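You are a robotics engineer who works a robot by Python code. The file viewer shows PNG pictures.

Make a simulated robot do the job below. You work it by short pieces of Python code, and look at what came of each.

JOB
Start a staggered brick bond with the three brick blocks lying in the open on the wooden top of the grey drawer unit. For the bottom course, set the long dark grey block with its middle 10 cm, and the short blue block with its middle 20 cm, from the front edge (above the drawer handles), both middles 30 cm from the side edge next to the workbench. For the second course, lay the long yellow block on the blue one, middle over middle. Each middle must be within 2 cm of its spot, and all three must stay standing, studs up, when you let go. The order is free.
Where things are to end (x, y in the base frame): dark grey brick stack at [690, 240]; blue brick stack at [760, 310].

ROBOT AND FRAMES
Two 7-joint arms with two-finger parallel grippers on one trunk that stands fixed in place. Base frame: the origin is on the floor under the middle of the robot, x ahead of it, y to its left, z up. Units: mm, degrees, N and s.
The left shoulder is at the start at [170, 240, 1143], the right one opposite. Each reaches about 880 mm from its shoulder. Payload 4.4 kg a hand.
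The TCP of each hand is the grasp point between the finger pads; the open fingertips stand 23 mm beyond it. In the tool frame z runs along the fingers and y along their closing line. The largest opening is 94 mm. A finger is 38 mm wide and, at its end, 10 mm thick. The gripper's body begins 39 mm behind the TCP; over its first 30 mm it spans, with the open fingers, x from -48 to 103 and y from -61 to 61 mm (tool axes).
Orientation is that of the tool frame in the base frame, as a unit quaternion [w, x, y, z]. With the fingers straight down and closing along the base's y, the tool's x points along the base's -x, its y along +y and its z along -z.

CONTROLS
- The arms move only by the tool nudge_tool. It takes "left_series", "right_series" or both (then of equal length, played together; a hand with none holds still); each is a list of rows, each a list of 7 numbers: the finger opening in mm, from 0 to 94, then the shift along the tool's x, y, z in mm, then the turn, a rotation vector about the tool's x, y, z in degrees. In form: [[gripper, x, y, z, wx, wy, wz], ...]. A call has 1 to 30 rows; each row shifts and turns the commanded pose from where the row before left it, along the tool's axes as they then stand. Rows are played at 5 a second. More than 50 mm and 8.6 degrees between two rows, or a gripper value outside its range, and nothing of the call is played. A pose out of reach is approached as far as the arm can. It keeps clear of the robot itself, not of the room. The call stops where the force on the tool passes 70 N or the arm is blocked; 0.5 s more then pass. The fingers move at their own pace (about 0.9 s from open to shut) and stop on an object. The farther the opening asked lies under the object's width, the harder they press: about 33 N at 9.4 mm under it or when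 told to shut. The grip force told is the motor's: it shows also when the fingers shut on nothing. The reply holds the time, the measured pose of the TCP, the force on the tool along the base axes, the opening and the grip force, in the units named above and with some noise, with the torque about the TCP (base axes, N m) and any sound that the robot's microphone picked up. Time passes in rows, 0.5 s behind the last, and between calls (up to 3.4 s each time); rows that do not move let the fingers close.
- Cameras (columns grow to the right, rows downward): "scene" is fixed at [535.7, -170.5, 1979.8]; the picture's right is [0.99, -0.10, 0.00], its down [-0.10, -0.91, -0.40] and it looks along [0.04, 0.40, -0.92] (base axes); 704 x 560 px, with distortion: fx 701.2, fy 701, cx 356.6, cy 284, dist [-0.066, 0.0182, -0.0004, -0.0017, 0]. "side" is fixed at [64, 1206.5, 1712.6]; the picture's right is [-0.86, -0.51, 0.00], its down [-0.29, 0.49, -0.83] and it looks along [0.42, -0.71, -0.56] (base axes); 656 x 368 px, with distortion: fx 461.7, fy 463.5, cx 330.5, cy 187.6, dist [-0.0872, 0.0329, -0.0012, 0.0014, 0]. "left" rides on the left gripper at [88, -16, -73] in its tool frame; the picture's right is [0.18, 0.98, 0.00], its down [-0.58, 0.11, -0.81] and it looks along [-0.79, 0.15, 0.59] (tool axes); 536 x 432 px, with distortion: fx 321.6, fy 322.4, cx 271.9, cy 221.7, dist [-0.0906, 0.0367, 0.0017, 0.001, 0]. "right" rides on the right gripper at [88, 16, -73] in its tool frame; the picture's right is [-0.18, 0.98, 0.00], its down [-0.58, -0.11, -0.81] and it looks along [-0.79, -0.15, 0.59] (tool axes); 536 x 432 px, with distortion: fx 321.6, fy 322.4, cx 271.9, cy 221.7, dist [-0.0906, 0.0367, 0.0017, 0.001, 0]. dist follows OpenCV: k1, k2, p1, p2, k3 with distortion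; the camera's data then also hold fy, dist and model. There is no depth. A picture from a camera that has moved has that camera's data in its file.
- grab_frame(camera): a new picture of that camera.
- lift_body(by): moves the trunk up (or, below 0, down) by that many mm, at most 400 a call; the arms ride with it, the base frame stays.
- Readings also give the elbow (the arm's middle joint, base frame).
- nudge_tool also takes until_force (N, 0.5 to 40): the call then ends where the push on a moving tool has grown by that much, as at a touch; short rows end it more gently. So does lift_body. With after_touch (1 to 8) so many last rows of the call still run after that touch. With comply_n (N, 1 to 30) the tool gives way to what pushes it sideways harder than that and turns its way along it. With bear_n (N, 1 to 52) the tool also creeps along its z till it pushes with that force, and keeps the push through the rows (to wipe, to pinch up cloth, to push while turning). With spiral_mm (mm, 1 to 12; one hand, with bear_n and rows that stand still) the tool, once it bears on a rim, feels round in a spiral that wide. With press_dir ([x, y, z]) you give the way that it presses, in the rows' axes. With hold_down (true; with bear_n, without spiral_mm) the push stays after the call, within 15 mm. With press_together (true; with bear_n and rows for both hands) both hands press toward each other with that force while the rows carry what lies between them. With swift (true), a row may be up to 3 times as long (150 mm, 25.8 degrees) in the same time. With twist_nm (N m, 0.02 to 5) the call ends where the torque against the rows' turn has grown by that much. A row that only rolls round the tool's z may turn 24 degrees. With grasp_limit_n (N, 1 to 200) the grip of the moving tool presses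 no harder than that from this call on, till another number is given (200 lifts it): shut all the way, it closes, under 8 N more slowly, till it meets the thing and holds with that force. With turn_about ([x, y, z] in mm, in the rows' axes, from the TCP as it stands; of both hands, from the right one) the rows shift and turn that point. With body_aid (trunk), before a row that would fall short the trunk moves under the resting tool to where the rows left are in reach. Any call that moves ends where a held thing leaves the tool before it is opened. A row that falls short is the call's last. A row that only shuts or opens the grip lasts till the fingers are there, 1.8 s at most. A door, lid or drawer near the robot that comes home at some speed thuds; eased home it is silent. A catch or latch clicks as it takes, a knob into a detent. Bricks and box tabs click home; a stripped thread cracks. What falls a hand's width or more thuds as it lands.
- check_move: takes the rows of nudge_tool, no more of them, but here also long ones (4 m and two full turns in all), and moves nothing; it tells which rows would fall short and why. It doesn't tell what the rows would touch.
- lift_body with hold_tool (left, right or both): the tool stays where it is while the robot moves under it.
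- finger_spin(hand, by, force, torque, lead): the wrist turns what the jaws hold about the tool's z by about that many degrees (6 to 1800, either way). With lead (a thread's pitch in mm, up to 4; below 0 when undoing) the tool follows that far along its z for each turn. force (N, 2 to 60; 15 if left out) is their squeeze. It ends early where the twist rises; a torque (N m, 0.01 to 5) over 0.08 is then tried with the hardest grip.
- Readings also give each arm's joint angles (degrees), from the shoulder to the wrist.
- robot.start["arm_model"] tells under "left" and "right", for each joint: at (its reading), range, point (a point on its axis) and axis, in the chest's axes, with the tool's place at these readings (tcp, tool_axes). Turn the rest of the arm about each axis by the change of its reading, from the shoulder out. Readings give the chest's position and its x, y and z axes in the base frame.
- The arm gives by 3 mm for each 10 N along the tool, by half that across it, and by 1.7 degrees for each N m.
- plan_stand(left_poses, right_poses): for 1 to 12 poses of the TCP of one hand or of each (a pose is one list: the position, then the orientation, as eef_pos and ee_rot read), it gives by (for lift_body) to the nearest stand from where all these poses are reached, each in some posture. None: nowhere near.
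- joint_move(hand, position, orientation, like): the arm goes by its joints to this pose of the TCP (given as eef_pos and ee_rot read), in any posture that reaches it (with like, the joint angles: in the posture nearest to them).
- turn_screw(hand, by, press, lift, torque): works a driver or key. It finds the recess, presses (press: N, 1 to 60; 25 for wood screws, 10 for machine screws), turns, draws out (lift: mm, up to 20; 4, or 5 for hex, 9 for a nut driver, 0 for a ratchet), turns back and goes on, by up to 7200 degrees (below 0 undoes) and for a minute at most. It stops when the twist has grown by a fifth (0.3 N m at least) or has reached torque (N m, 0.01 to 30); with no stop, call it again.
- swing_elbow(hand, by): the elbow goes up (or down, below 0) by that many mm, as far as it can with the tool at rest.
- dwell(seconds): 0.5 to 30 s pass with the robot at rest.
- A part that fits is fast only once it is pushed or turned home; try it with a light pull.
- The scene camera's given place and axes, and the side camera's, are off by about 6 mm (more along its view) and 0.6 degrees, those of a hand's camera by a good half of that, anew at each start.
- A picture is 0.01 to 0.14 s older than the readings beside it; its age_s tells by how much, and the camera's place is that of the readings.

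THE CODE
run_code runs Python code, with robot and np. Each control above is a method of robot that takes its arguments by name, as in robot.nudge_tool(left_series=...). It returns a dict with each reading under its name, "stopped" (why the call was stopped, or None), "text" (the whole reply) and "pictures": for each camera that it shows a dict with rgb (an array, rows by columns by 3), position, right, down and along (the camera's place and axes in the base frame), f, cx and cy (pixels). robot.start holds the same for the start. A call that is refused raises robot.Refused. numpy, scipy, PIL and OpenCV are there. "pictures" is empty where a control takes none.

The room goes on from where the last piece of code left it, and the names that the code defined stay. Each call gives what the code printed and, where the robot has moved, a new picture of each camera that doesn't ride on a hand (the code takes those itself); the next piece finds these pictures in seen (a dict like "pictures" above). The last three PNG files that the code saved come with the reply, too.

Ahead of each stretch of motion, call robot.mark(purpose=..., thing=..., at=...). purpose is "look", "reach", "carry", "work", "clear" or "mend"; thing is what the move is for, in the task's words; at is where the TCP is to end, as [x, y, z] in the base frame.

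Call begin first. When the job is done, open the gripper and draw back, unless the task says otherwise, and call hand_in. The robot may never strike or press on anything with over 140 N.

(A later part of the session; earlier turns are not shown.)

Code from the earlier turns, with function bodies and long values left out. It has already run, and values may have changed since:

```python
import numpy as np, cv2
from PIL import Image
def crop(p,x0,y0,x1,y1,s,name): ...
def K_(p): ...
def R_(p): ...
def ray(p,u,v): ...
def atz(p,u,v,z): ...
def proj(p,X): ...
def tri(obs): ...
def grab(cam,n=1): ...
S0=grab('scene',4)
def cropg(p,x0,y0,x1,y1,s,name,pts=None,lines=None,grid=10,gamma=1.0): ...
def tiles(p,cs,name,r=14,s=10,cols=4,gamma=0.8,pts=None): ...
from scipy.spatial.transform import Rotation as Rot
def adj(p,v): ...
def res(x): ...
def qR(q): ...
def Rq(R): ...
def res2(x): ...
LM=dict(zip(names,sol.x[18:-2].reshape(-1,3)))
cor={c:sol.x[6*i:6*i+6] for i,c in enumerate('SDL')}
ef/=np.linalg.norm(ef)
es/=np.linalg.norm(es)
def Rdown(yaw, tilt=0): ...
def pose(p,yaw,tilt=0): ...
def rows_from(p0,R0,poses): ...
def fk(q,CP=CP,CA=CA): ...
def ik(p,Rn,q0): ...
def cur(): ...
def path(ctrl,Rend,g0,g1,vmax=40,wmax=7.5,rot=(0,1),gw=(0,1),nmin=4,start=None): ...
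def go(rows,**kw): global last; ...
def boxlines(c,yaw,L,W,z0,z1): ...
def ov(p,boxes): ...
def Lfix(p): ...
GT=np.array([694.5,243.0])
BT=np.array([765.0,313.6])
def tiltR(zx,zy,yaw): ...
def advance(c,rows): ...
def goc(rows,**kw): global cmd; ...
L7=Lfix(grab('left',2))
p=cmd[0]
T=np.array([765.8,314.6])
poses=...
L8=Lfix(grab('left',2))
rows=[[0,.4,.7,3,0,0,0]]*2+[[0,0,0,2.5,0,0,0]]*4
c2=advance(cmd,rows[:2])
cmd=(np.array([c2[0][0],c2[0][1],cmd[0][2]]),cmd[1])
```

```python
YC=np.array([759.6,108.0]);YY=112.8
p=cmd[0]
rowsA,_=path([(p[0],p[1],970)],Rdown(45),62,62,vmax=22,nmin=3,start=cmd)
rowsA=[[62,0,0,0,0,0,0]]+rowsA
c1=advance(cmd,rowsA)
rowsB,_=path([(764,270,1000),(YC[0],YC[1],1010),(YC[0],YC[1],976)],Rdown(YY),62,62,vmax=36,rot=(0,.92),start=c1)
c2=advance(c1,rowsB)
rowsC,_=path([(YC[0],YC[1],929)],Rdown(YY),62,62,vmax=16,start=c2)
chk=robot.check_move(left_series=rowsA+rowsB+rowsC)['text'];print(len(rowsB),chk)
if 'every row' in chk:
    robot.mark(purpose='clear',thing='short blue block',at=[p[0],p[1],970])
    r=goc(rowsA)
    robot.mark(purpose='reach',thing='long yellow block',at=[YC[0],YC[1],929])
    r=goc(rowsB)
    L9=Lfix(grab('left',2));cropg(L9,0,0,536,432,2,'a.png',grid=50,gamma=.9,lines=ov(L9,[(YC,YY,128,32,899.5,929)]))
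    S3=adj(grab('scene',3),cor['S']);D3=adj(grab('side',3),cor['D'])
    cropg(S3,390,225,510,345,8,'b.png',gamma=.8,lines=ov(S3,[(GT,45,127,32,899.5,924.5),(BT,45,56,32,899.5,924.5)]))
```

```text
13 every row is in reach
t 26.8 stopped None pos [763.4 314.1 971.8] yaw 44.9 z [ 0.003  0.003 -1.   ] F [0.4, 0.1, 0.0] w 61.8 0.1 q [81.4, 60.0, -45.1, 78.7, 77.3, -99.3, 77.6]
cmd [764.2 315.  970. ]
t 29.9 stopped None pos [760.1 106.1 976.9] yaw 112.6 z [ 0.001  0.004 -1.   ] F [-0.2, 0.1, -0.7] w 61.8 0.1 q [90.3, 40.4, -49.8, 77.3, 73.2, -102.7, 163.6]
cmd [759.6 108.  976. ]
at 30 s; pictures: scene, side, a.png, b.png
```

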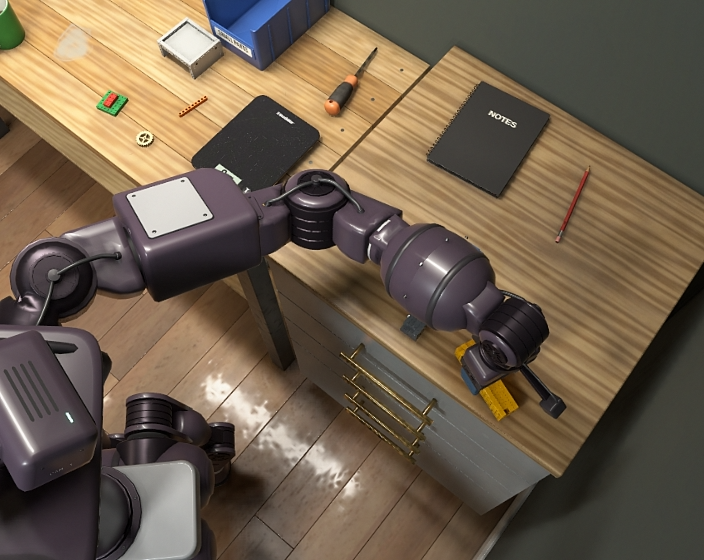

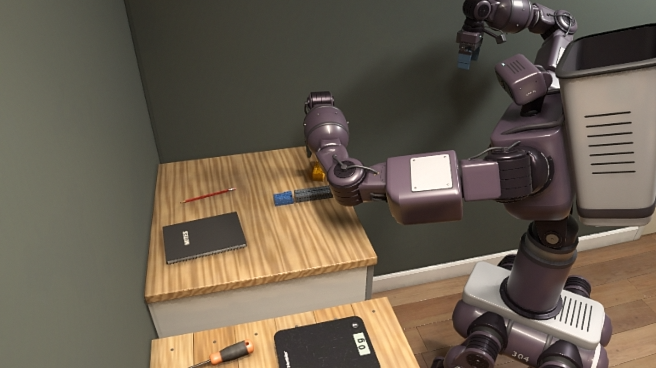

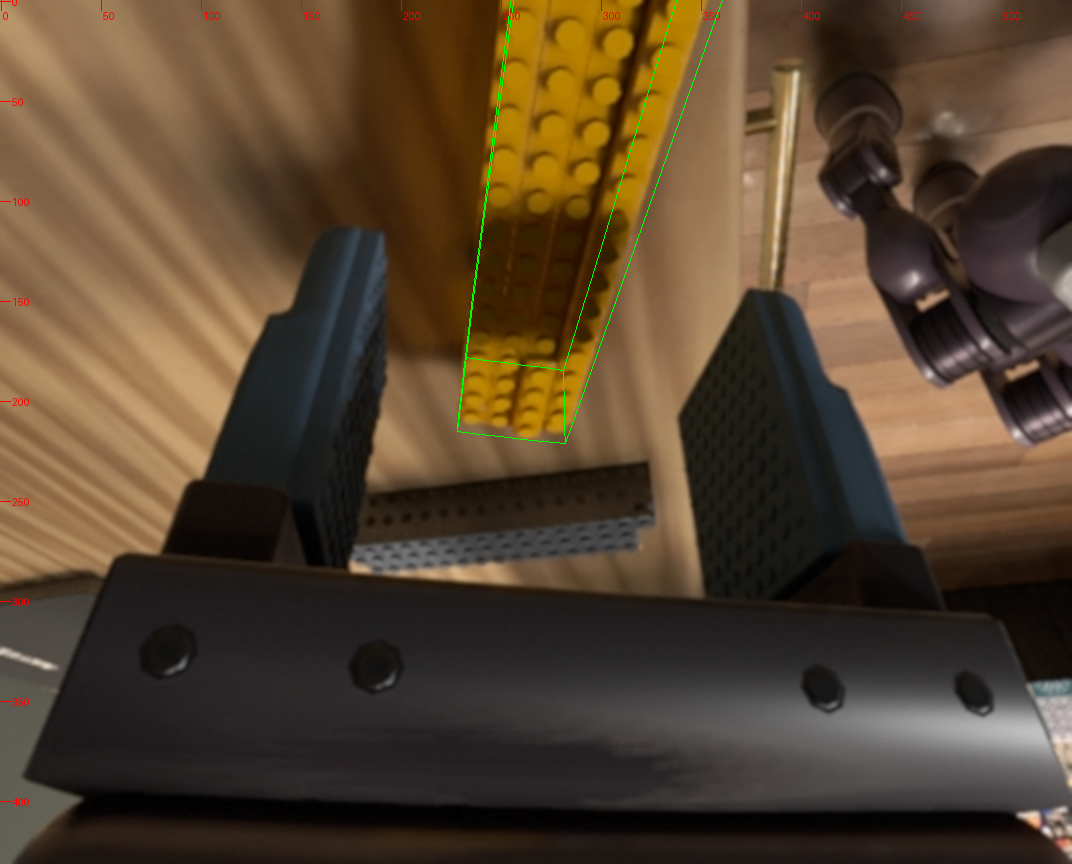

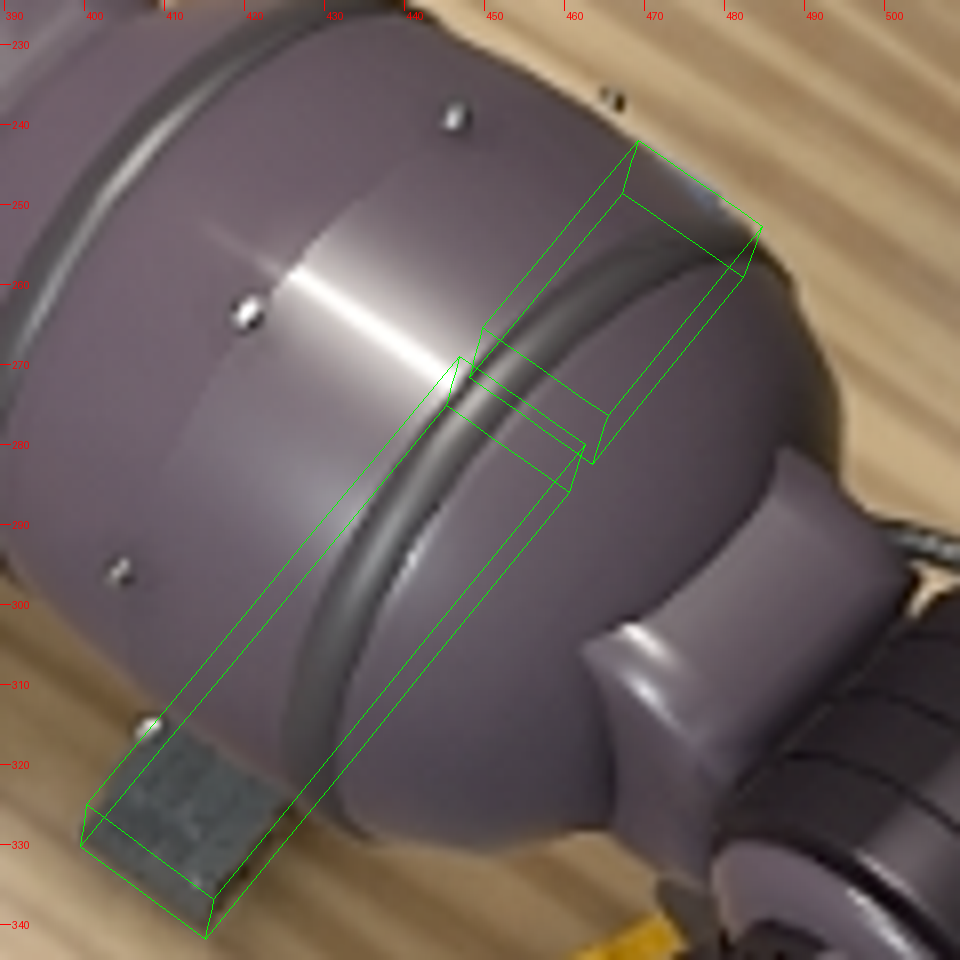

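```python
YC2=YC+np.array([.92,.39])*1.8+np.array([.39,-.92])*0.5
rows,_=path([(YC2[0],YC2[1],928.5)],Rdown(113.5),62,62,vmax=16,start=cmd)
r=goc(rows+[[0,0,0,0,0,0,0]],grasp_limit_n=15)
L10=Lfix(grab('left',2));cropg(L10,0,0,536,432,2,'a.png',grid=50,gamma=.8,lines=ov(L10,[(cur()[0][:2],113.5,128,32,899.5,927)]))
cropg(D3,262,175,342,215,13,'b.png',gamma=.8,lines=ov(D3,[(GT,45,127,32,899.5,924.5),(BT,45,56,32,899.5,924.5)]))
```

```text
t 33.1 stopped None pos [760.9 106.9 929.9] yaw 113.6 z [ 0.005  0.004 -1.   ] F [0.6, -0.7, 0.2] w 32.0 12.6 q [87.0, 39.0, -50.8, 76.2, 70.4, -99.2, 163.5]
cmd [761.5 108.2 928.5]
at 33 s; pictures: scene, side, a.png, b.png
```

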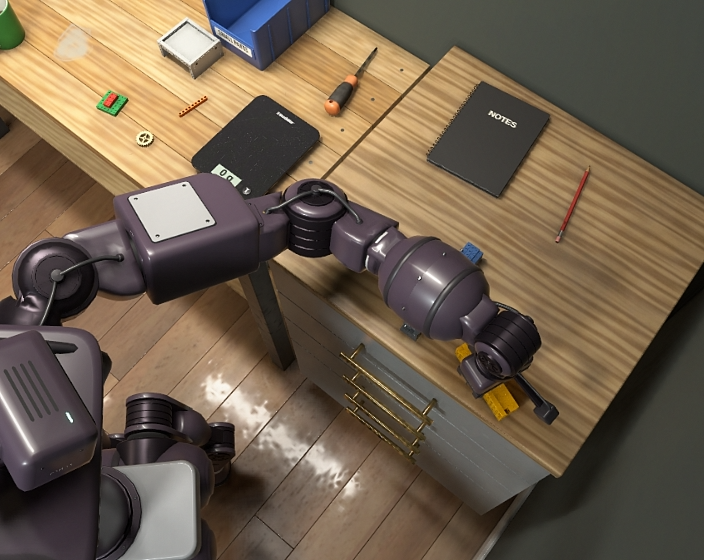

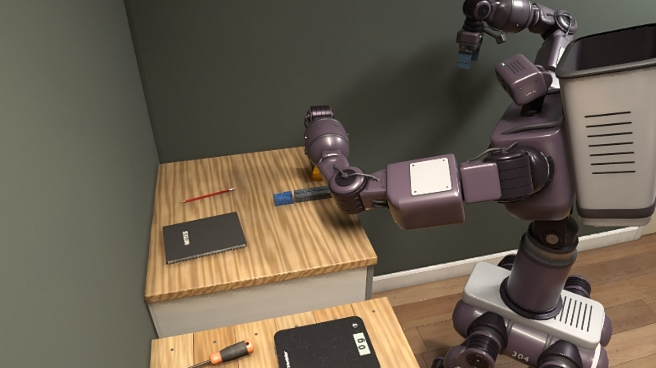

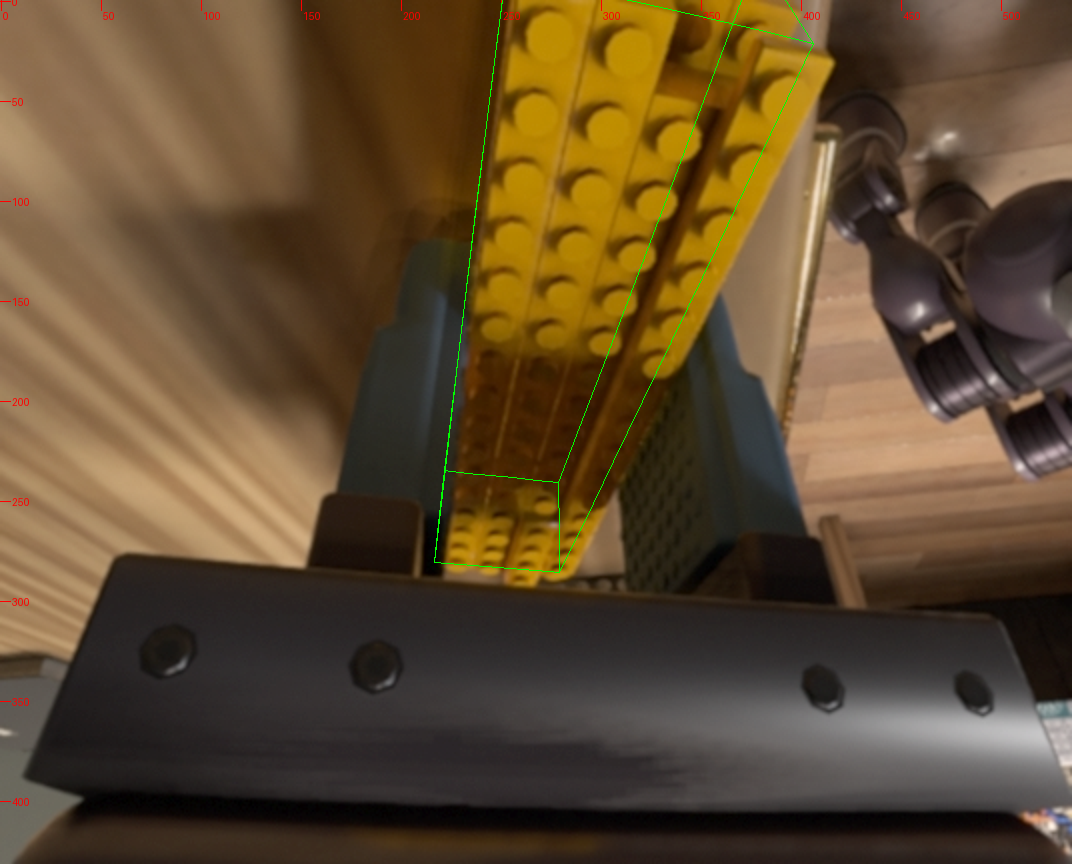

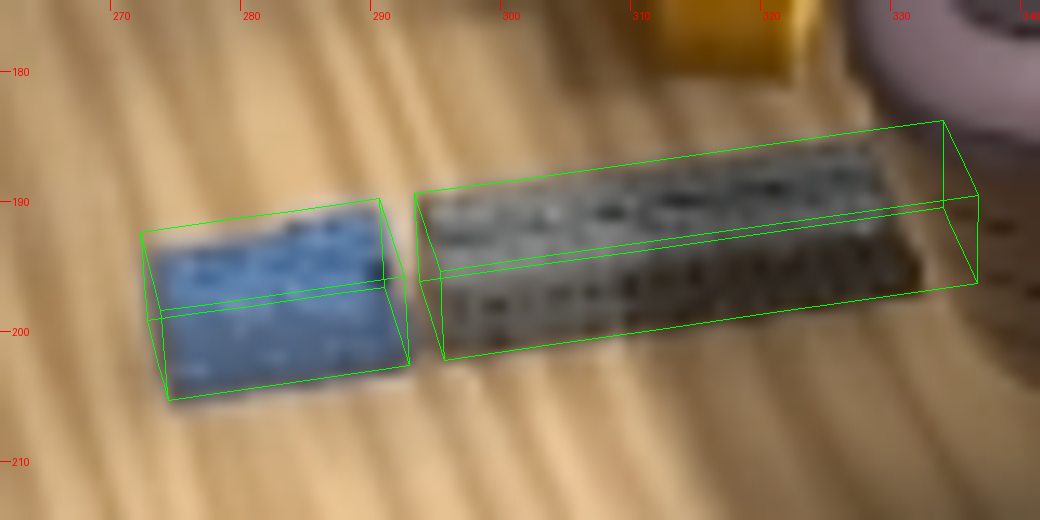

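```python
YT=np.array([764.3,314.8])
robot.mark(purpose='carry',thing='long yellow block',at=[764.3,314.8,954])
p=cmd[0]
rows,poses=path([(p[0],p[1],985),(762,200,1012),(YT[0],YT[1],1010),(YT[0],YT[1],966)],Rdown(45),0,0,vmax=32,rot=(.12,.85),start=cmd)
print(len(rows),robot.check_move(left_series=rows)['text']);print(np.array([q[1] for q in poses]).round(0))
r=goc(rows)
L11=Lfix(grab('left',2));cropg(L11,0,0,536,432,2,'a.png',grid=50,gamma=.8)
S4=adj(grab('scene',3),cor['S']);D4=adj(grab('side',3),cor['D'])
z=cur()[0][2]-30.4
bx=[(GT,45,127,32,899.5,924.5),(BT,45,56,32,899.5,924.5),(YT,45,128,32,z,z+29)]
cropg(S4,390,205,530,345,7,'b.png',gamma=.8,lines=ov(S4,bx))
cropg(D4,245,160,345,215,11,'c.png',gamma=.8,lines=ov(D4,bx))
```

```text
16 every row is in reach
[[ 761.  108.  935.]
 [ 761.  110.  946.]
 [ 761.  114.  959.]
 [ 762.  123.  973.]
 [ 762.  138.  986.]
 [ 762.  158.  995.]
 [ 762.  179. 1001.]
 [ 762.  202. 1004.]
 [ 763.  225. 1007.]
 [ 763.  247. 1008.]
 [ 763.  269. 1006.]
 [ 764.  288. 1002.]
 [ 764.  303.  994.]
 [ 764.  311.  983.]
 [ 764.  314.  972.]
 [ 764.  315.  966.]]
t 36.7 stopped None pos [764.5 312.4 965.9] yaw 45.0 z [ 0.001  0.007 -1.   ] F [0.3, 0.3, -0.8] w 32.0 12.3 q [82.8, 61.0, -48.8, 78.8, 79.3, -97.0, 78.3]
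cmd [764.3 314.8 966. ]
at 37 s; pictures: scene, side, a.png, b.png, c.png
```

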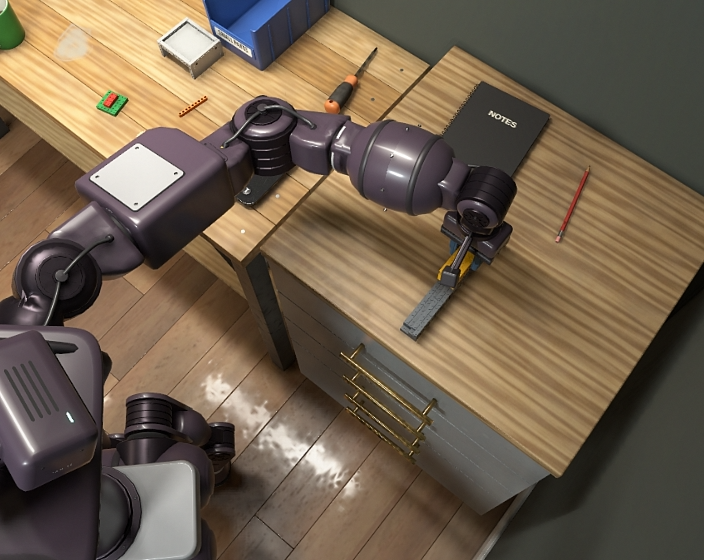

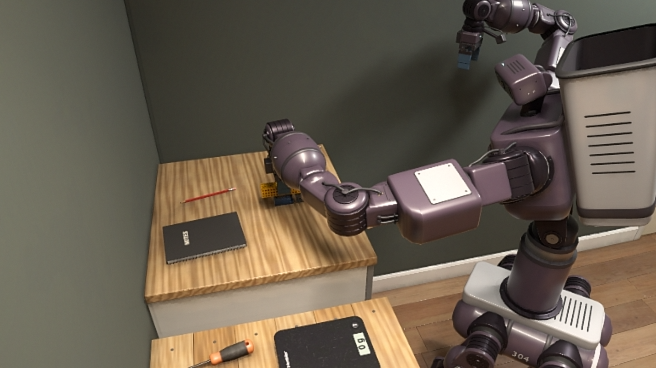

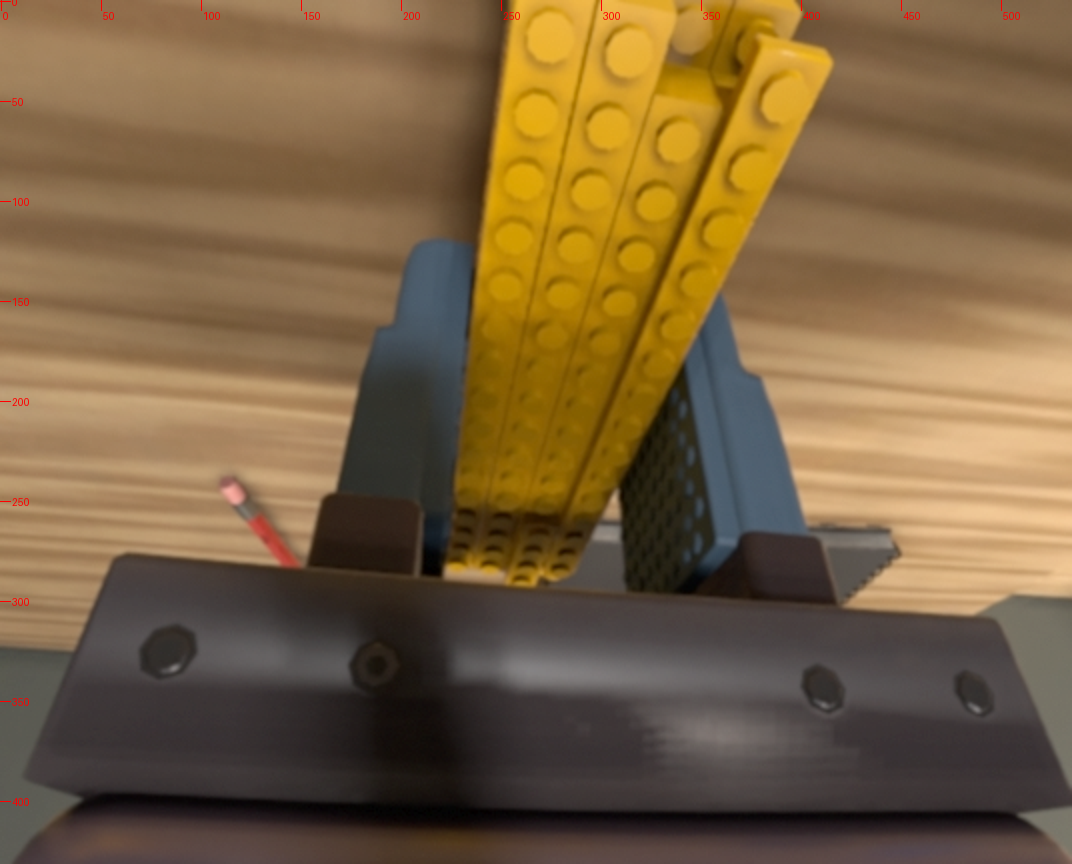

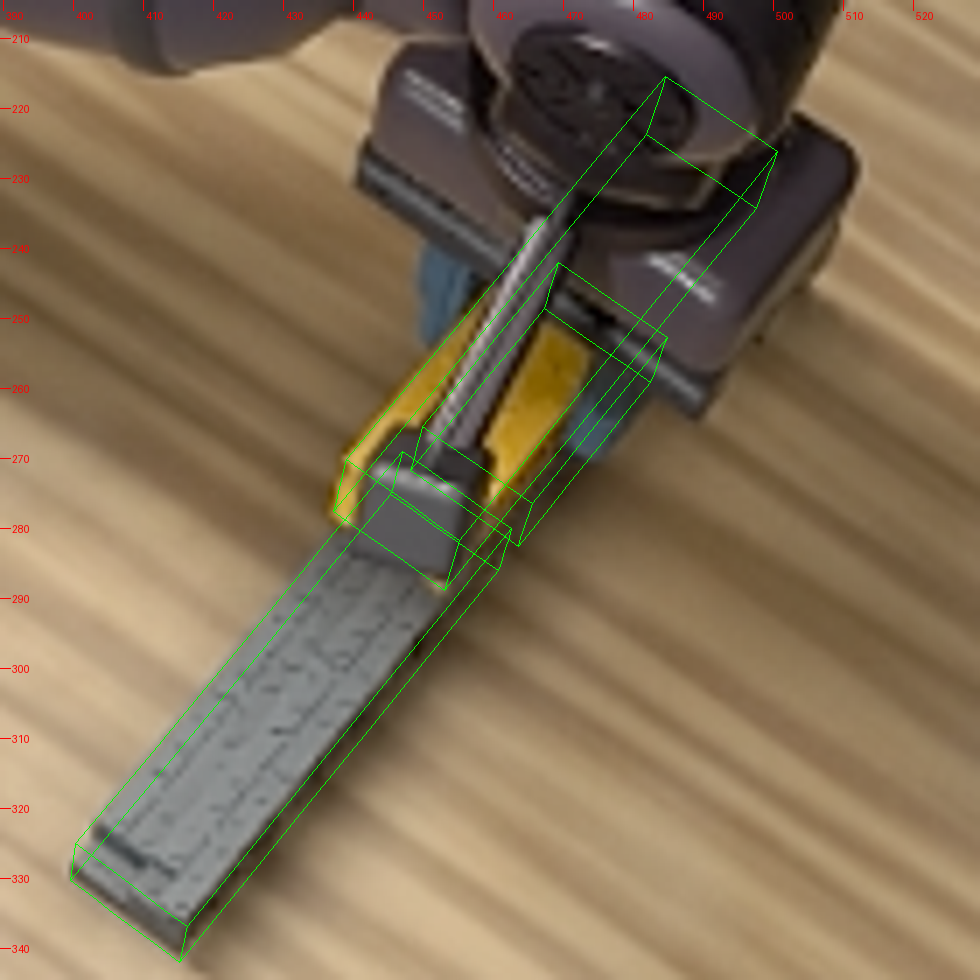

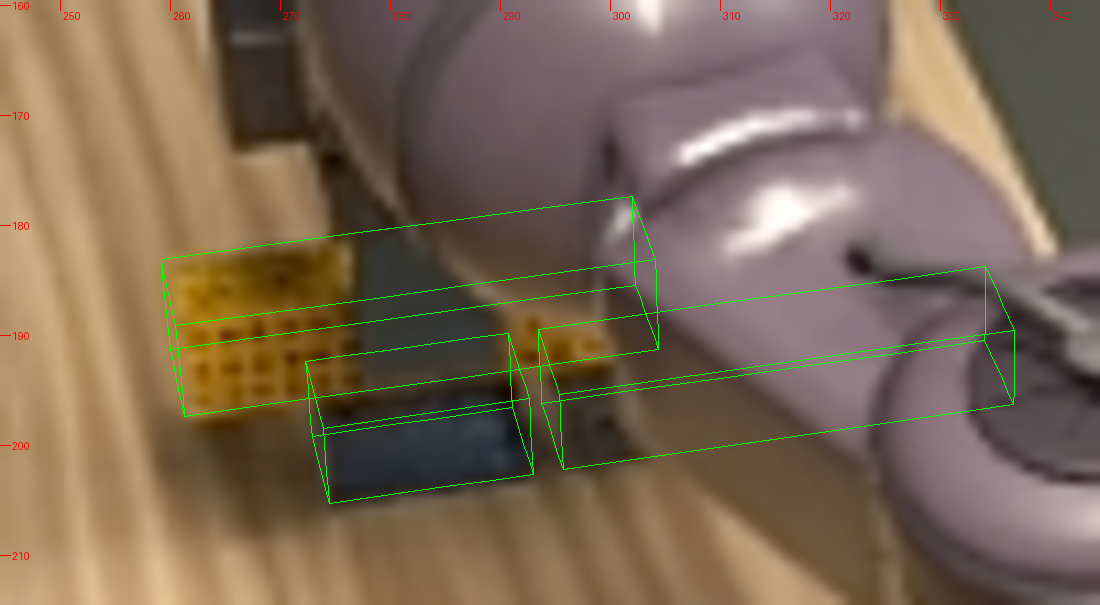

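```python
rows=[[0,0,.3,3,0,0,0]]*2+[[0,0,0,2,0,0,0]]*7
r=goc(rows,until_force=2.5);print(r['left_torque'])
L12=Lfix(grab('left',2));cropg(L12,0,0,536,432,2,'a.png',grid=50,gamma=.8)
D5=adj(grab('side',3),cor['D'])
cropg(D5,245,160,345,215,11,'c.png',gamma=.6)
```

```text
t 38.5 stopped stopped in row 7 (left hand): the force on the tool changed by as much as was asked; the commanded pose now lies on the row's line, as far along as the tool got pos [762.8 314.5 956.1] yaw 45.0 z [ 0.002  0.005 -1.   ] F [-0.4, -0.9, 0.8] w 32.0 13.1 q [81.9, 60.8, -48.8, 78.6, 78.9, -96.3, 78.0]
cmd [764.3 314.8 956.1]
[-0.08, 0.07, -0.01]
at 39 s; pictures: scene, side, a.png, c.png
```

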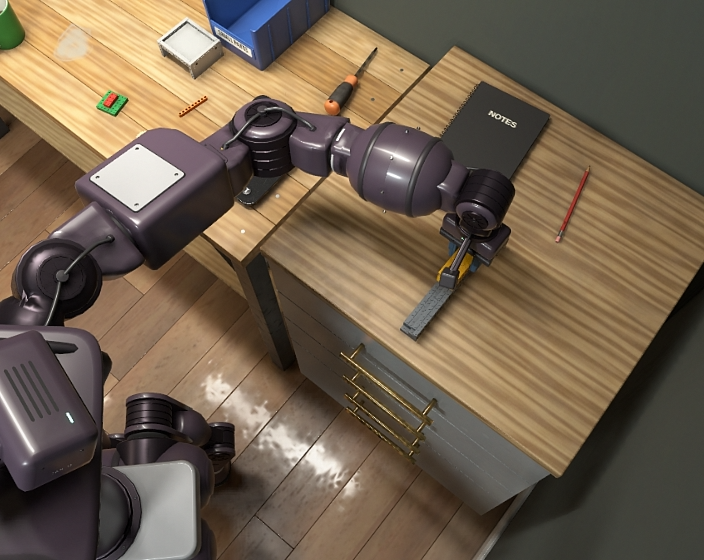

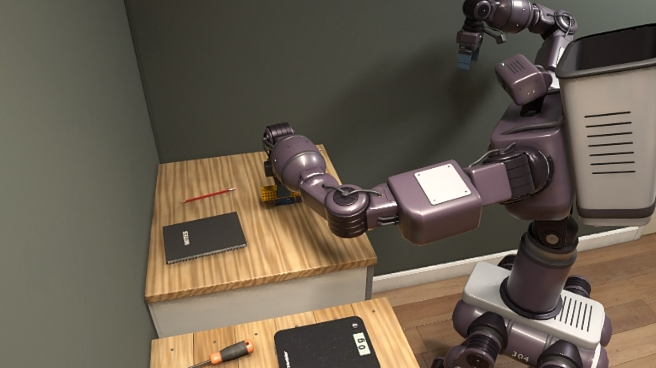

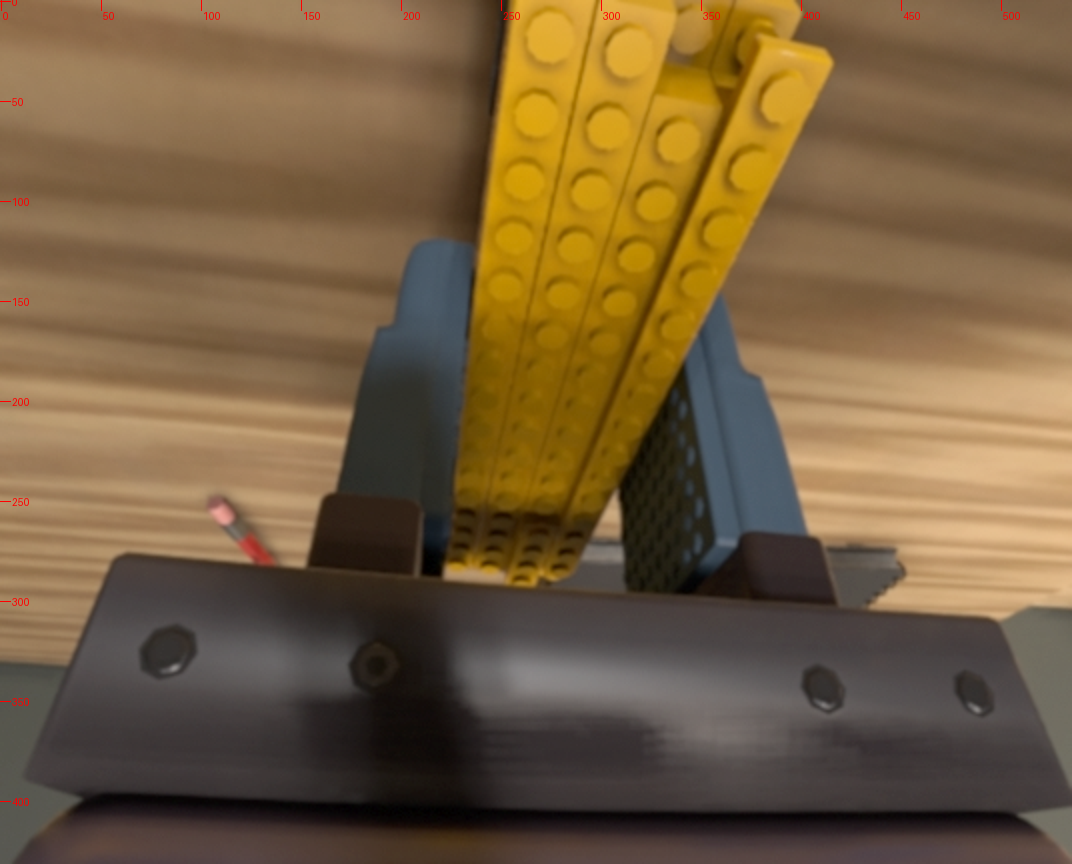

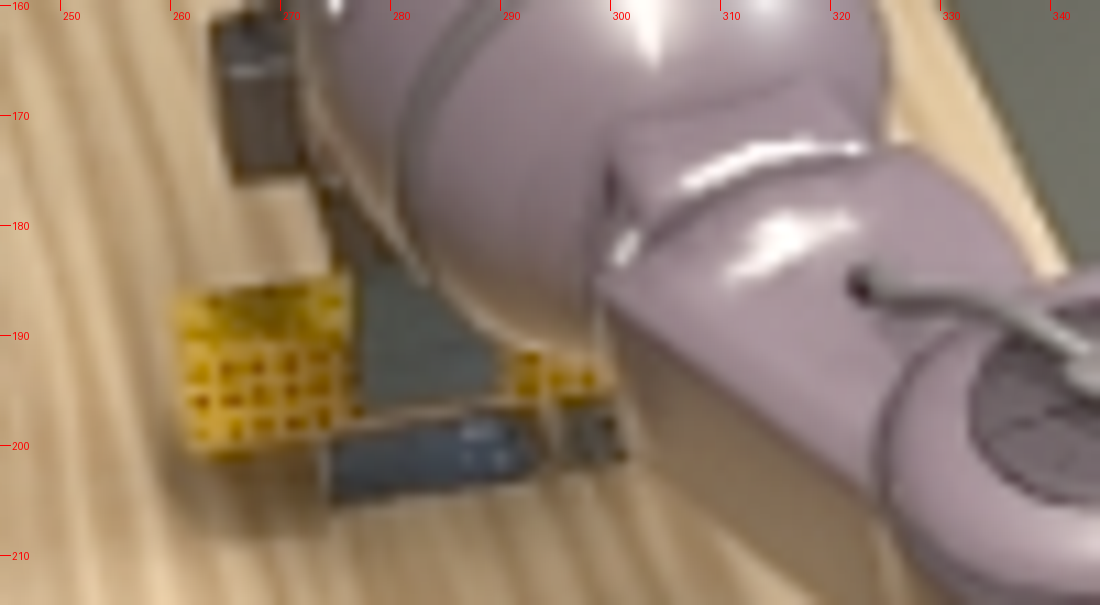

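```python
cmd=(np.array([763.5,314.8,956.1]),cmd[1])
p=cmd[0]
robot.mark(purpose='clear',thing='long yellow block',at=[560,390,1120])
rows,poses=path([(p[0],p[1],1010),(p[0],p[1],1080),(660,355,1115),(560,390,1120)],Rdown(30),62,94,vmax=36,rot=(.35,1),gw=(.25,.8),start=cmd)
rows=[[62,0,0,0,0,0,0]]+rows
print(len(rows),robot.check_move(left_series=rows)['text']);print(np.array([q[1] for q in poses]).round(0))
r=goc(rows)
S6=adj(grab('scene',4),cor['S']);D6=adj(grab('side',4),cor['D']);L13=Lfix(grab('left',3))
bx=[(GT,45,127,32,899.5,924.5),(BT,45,56,32,899.5,924.5),(BT,45,128,32,925,954)]
cropg(S6,390,205,530,345,7,'a.png',gamma=.8,lines=ov(S6,bx))
cropg(D6,245,160,345,215,11,'b.png',gamma=.7)
cropg(L13,0,0,536,432,2,'c.png',grid=50,gamma=.8)
```

```text
14 every row is in reach
[[ 763.  315.  966.]
 [ 763.  315.  984.]
 [ 762.  315. 1007.]
 [ 758.  317. 1035.]
 [ 745.  322. 1062.]
 [ 722.  331. 1084.]
 [ 693.  342. 1098.]
 [ 663.  353. 1107.]
 [ 634.  364. 1113.]
 [ 608.  373. 1116.]
 [ 586.  381. 1118.]
 [ 570.  387. 1119.]
 [ 560.  390. 1120.]]
t 42.4 stopped None pos [ 559.8  389.6 1119.3] yaw 30.0 z [-0.002  0.008 -1.   ] F [-0.5, 0.0, 0.6] w 91.8 0.1 q [78.2, 99.2, -39.8, 115.0, 106.3, -98.3, 70.8]
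cmd [ 560.  390. 1120.]
at 42 s; pictures: scene, side, a.png, b.png, c.png
```

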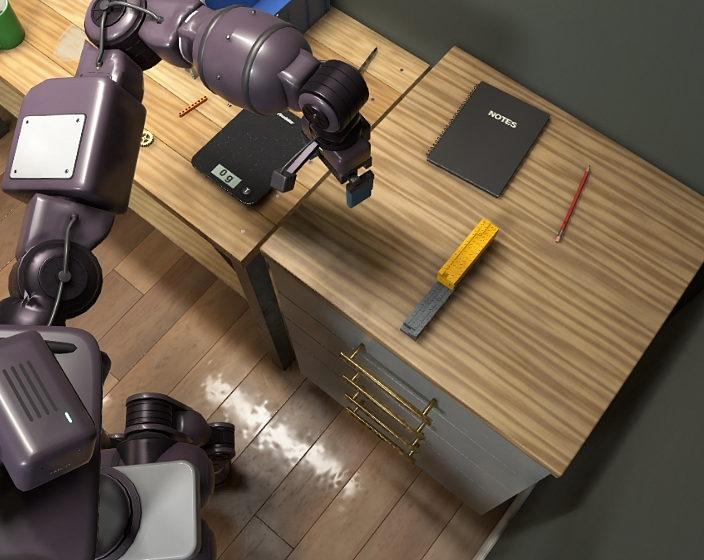

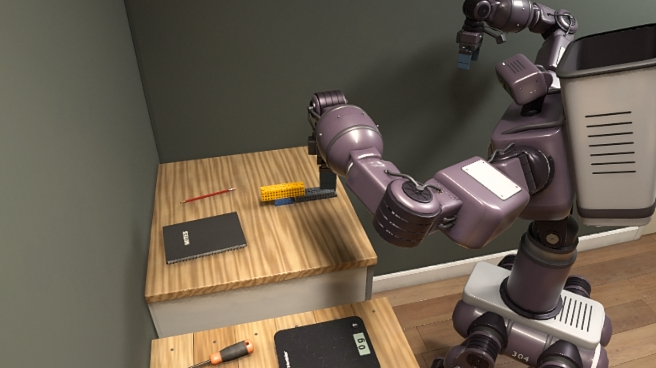

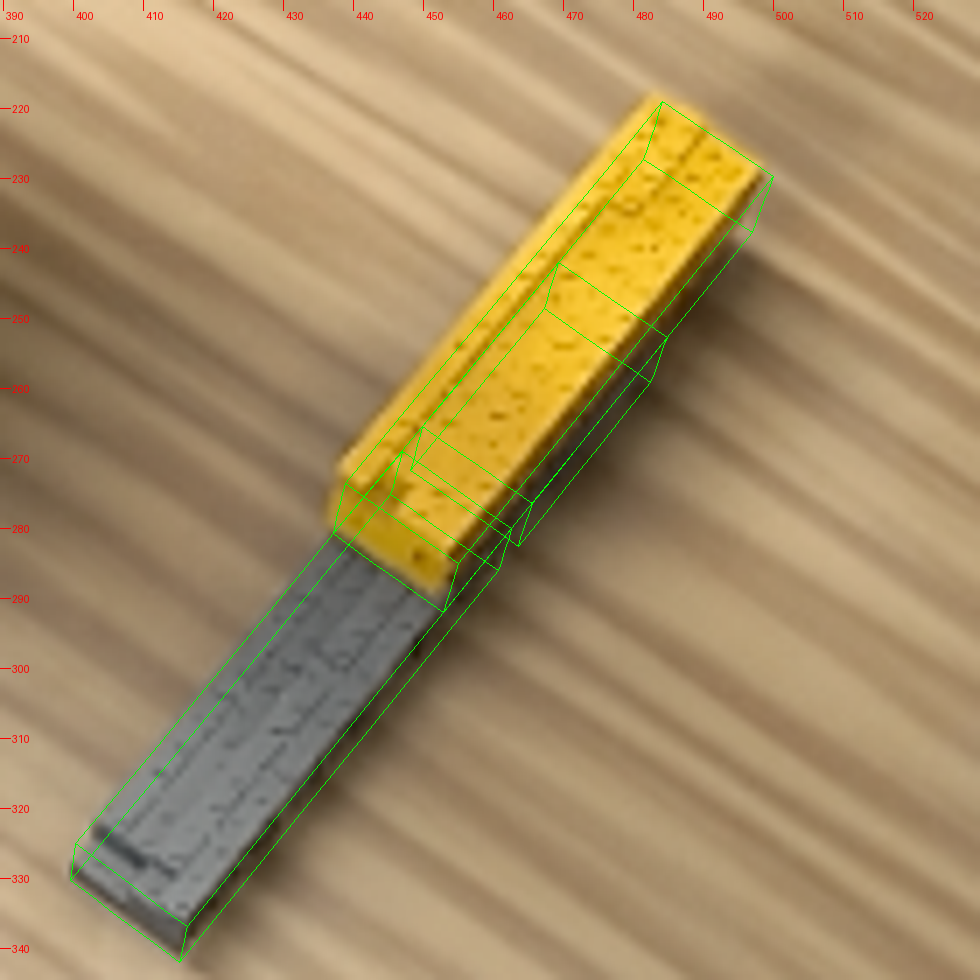

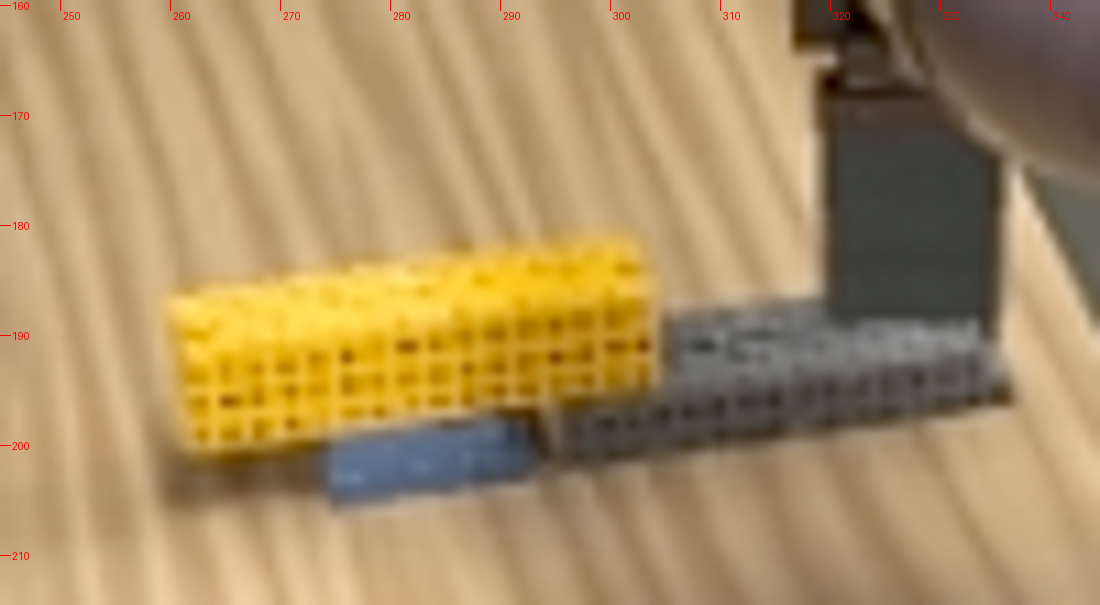

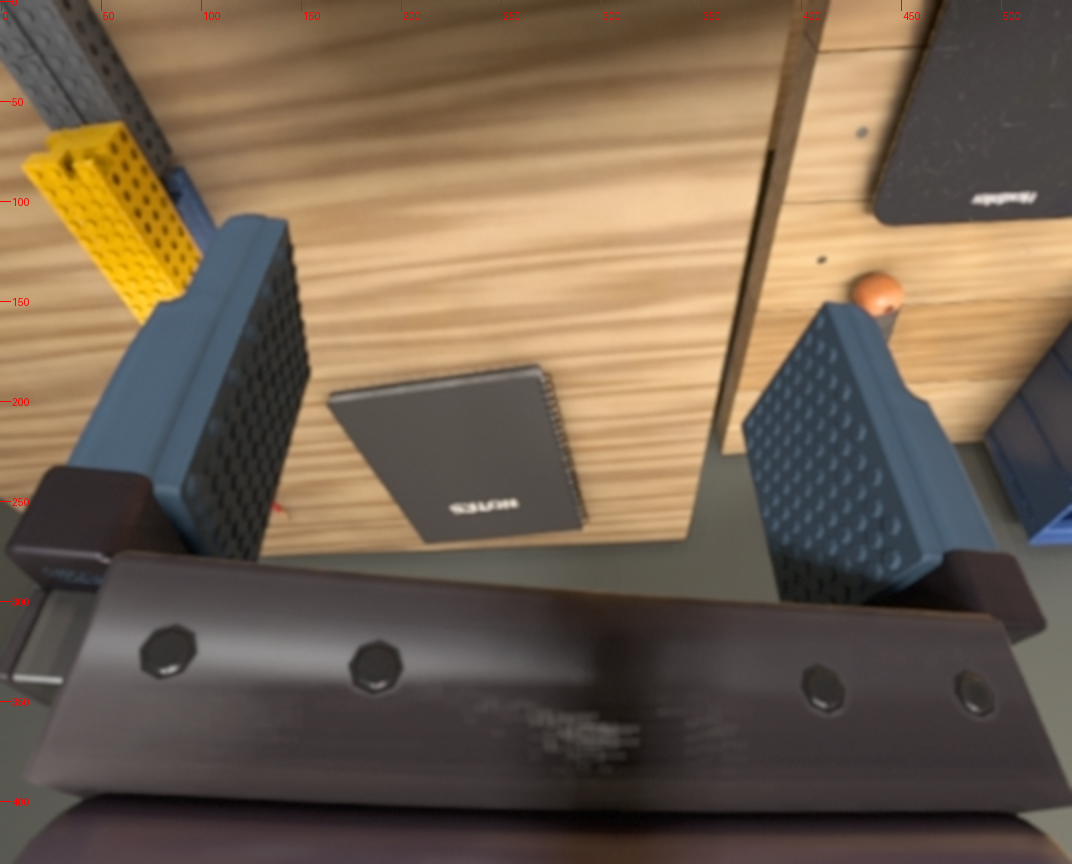

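```python
yc=[tri(o)[0] for o in [[(S6,437.7,271),(D6,304,186.5)],[(S6,454.3,283.3),(D6,302.5,180.7)],[(S6,483,217.3),(D6,261,191.7)],[(S6,499,229),(D6,259.3,186.3)]]]
print(np.array(yc));ym=np.mean(yc,0)[:2]
n=np.array([.7071,-.7071])
bm=(atz(D6,274.3,205.7,899.5)+atz(D6,293.5,202.7,899.5))[:2]/2+16*n
gm=(atz(S6,399.3,329.5,899.5)+atz(S6,414.8,341,899.5))[:2]/2+63.7*np.array([.7071,.7071])
for nm,m in[('grey',gm),('blue',bm),('yellow',ym)]:
    d=m-LM['FL'][:2];print(nm,m.round(1),'from front',round(d@es,1),'from side',round(d@ef,1))
print('yellow bottom edge z:',[tri([(D6,u,v)]+[(Sx,a,b)])[0] for u,v,Sx,a,b in[(304.5,194.7,S6,436.3,279.3)]])
df=np.abs(S6['rgb'].astype(int)-S0['rgb']).max(2)
Image.fromarray(np.clip(df*3,0,255).astype(np.uint8)).resize((1056,840)).save('a.png')
cropg(D6,245,160,345,215,11,'b.png',gamma=.7,lines=ov(D6,[(ym,45,128,32,925,954)]))
```

```text
[[706.8 283.8 954.8]
 [729.3 259.5 954.1]
 [796.7 372.2 956.7]
 [820.5 349.5 953.6]]
grey [694.4 244.8] from front 96.3 from side 296.5
blue [763.7 314.2] from front 194.4 from side 296.6
yellow [763.3 316.2] from front 195.6 from side 295.0
yellow bottom edge z: [array([707.2, 282.4, 924.6])]
at 42 s; pictures: a.png, b.png
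```

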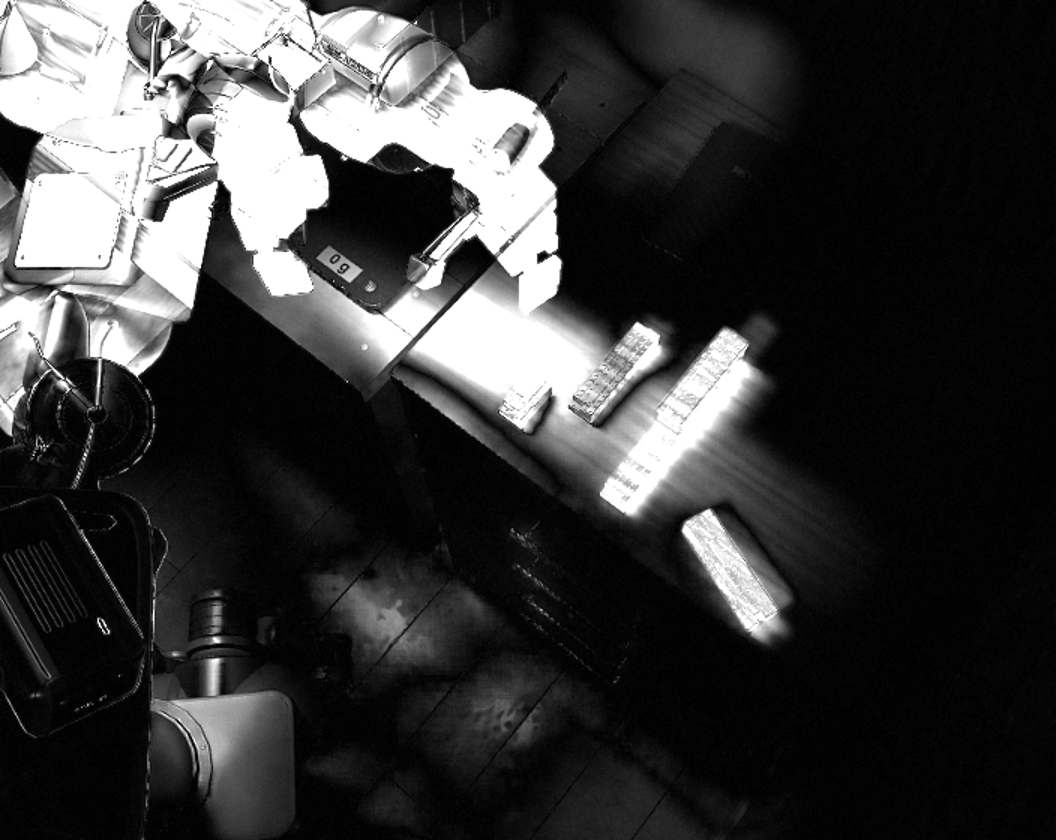

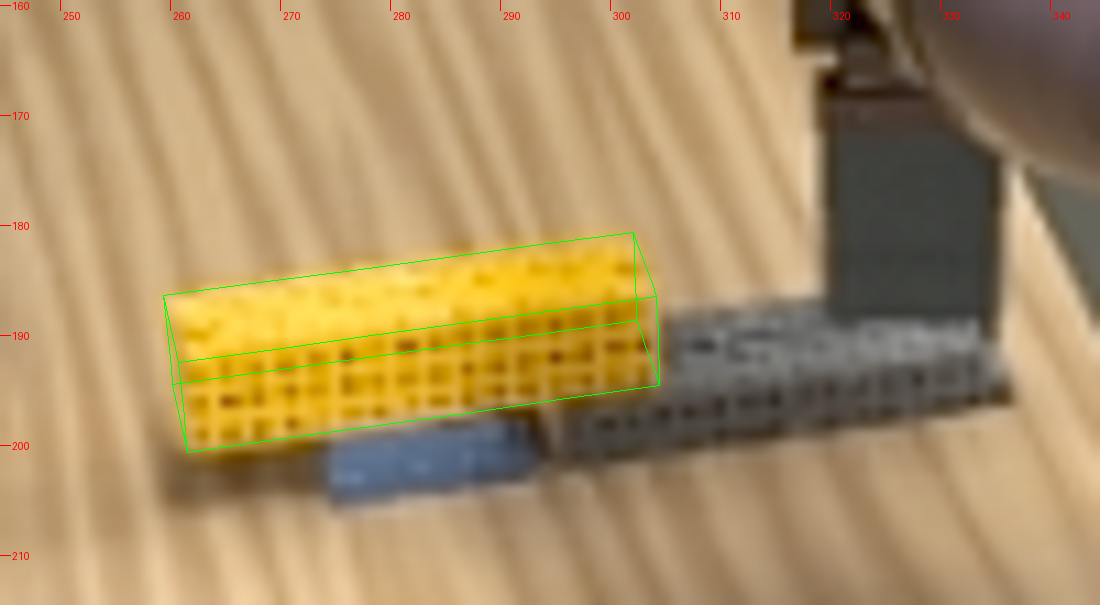

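Request:
hand_in()

```text
Handed in.
```

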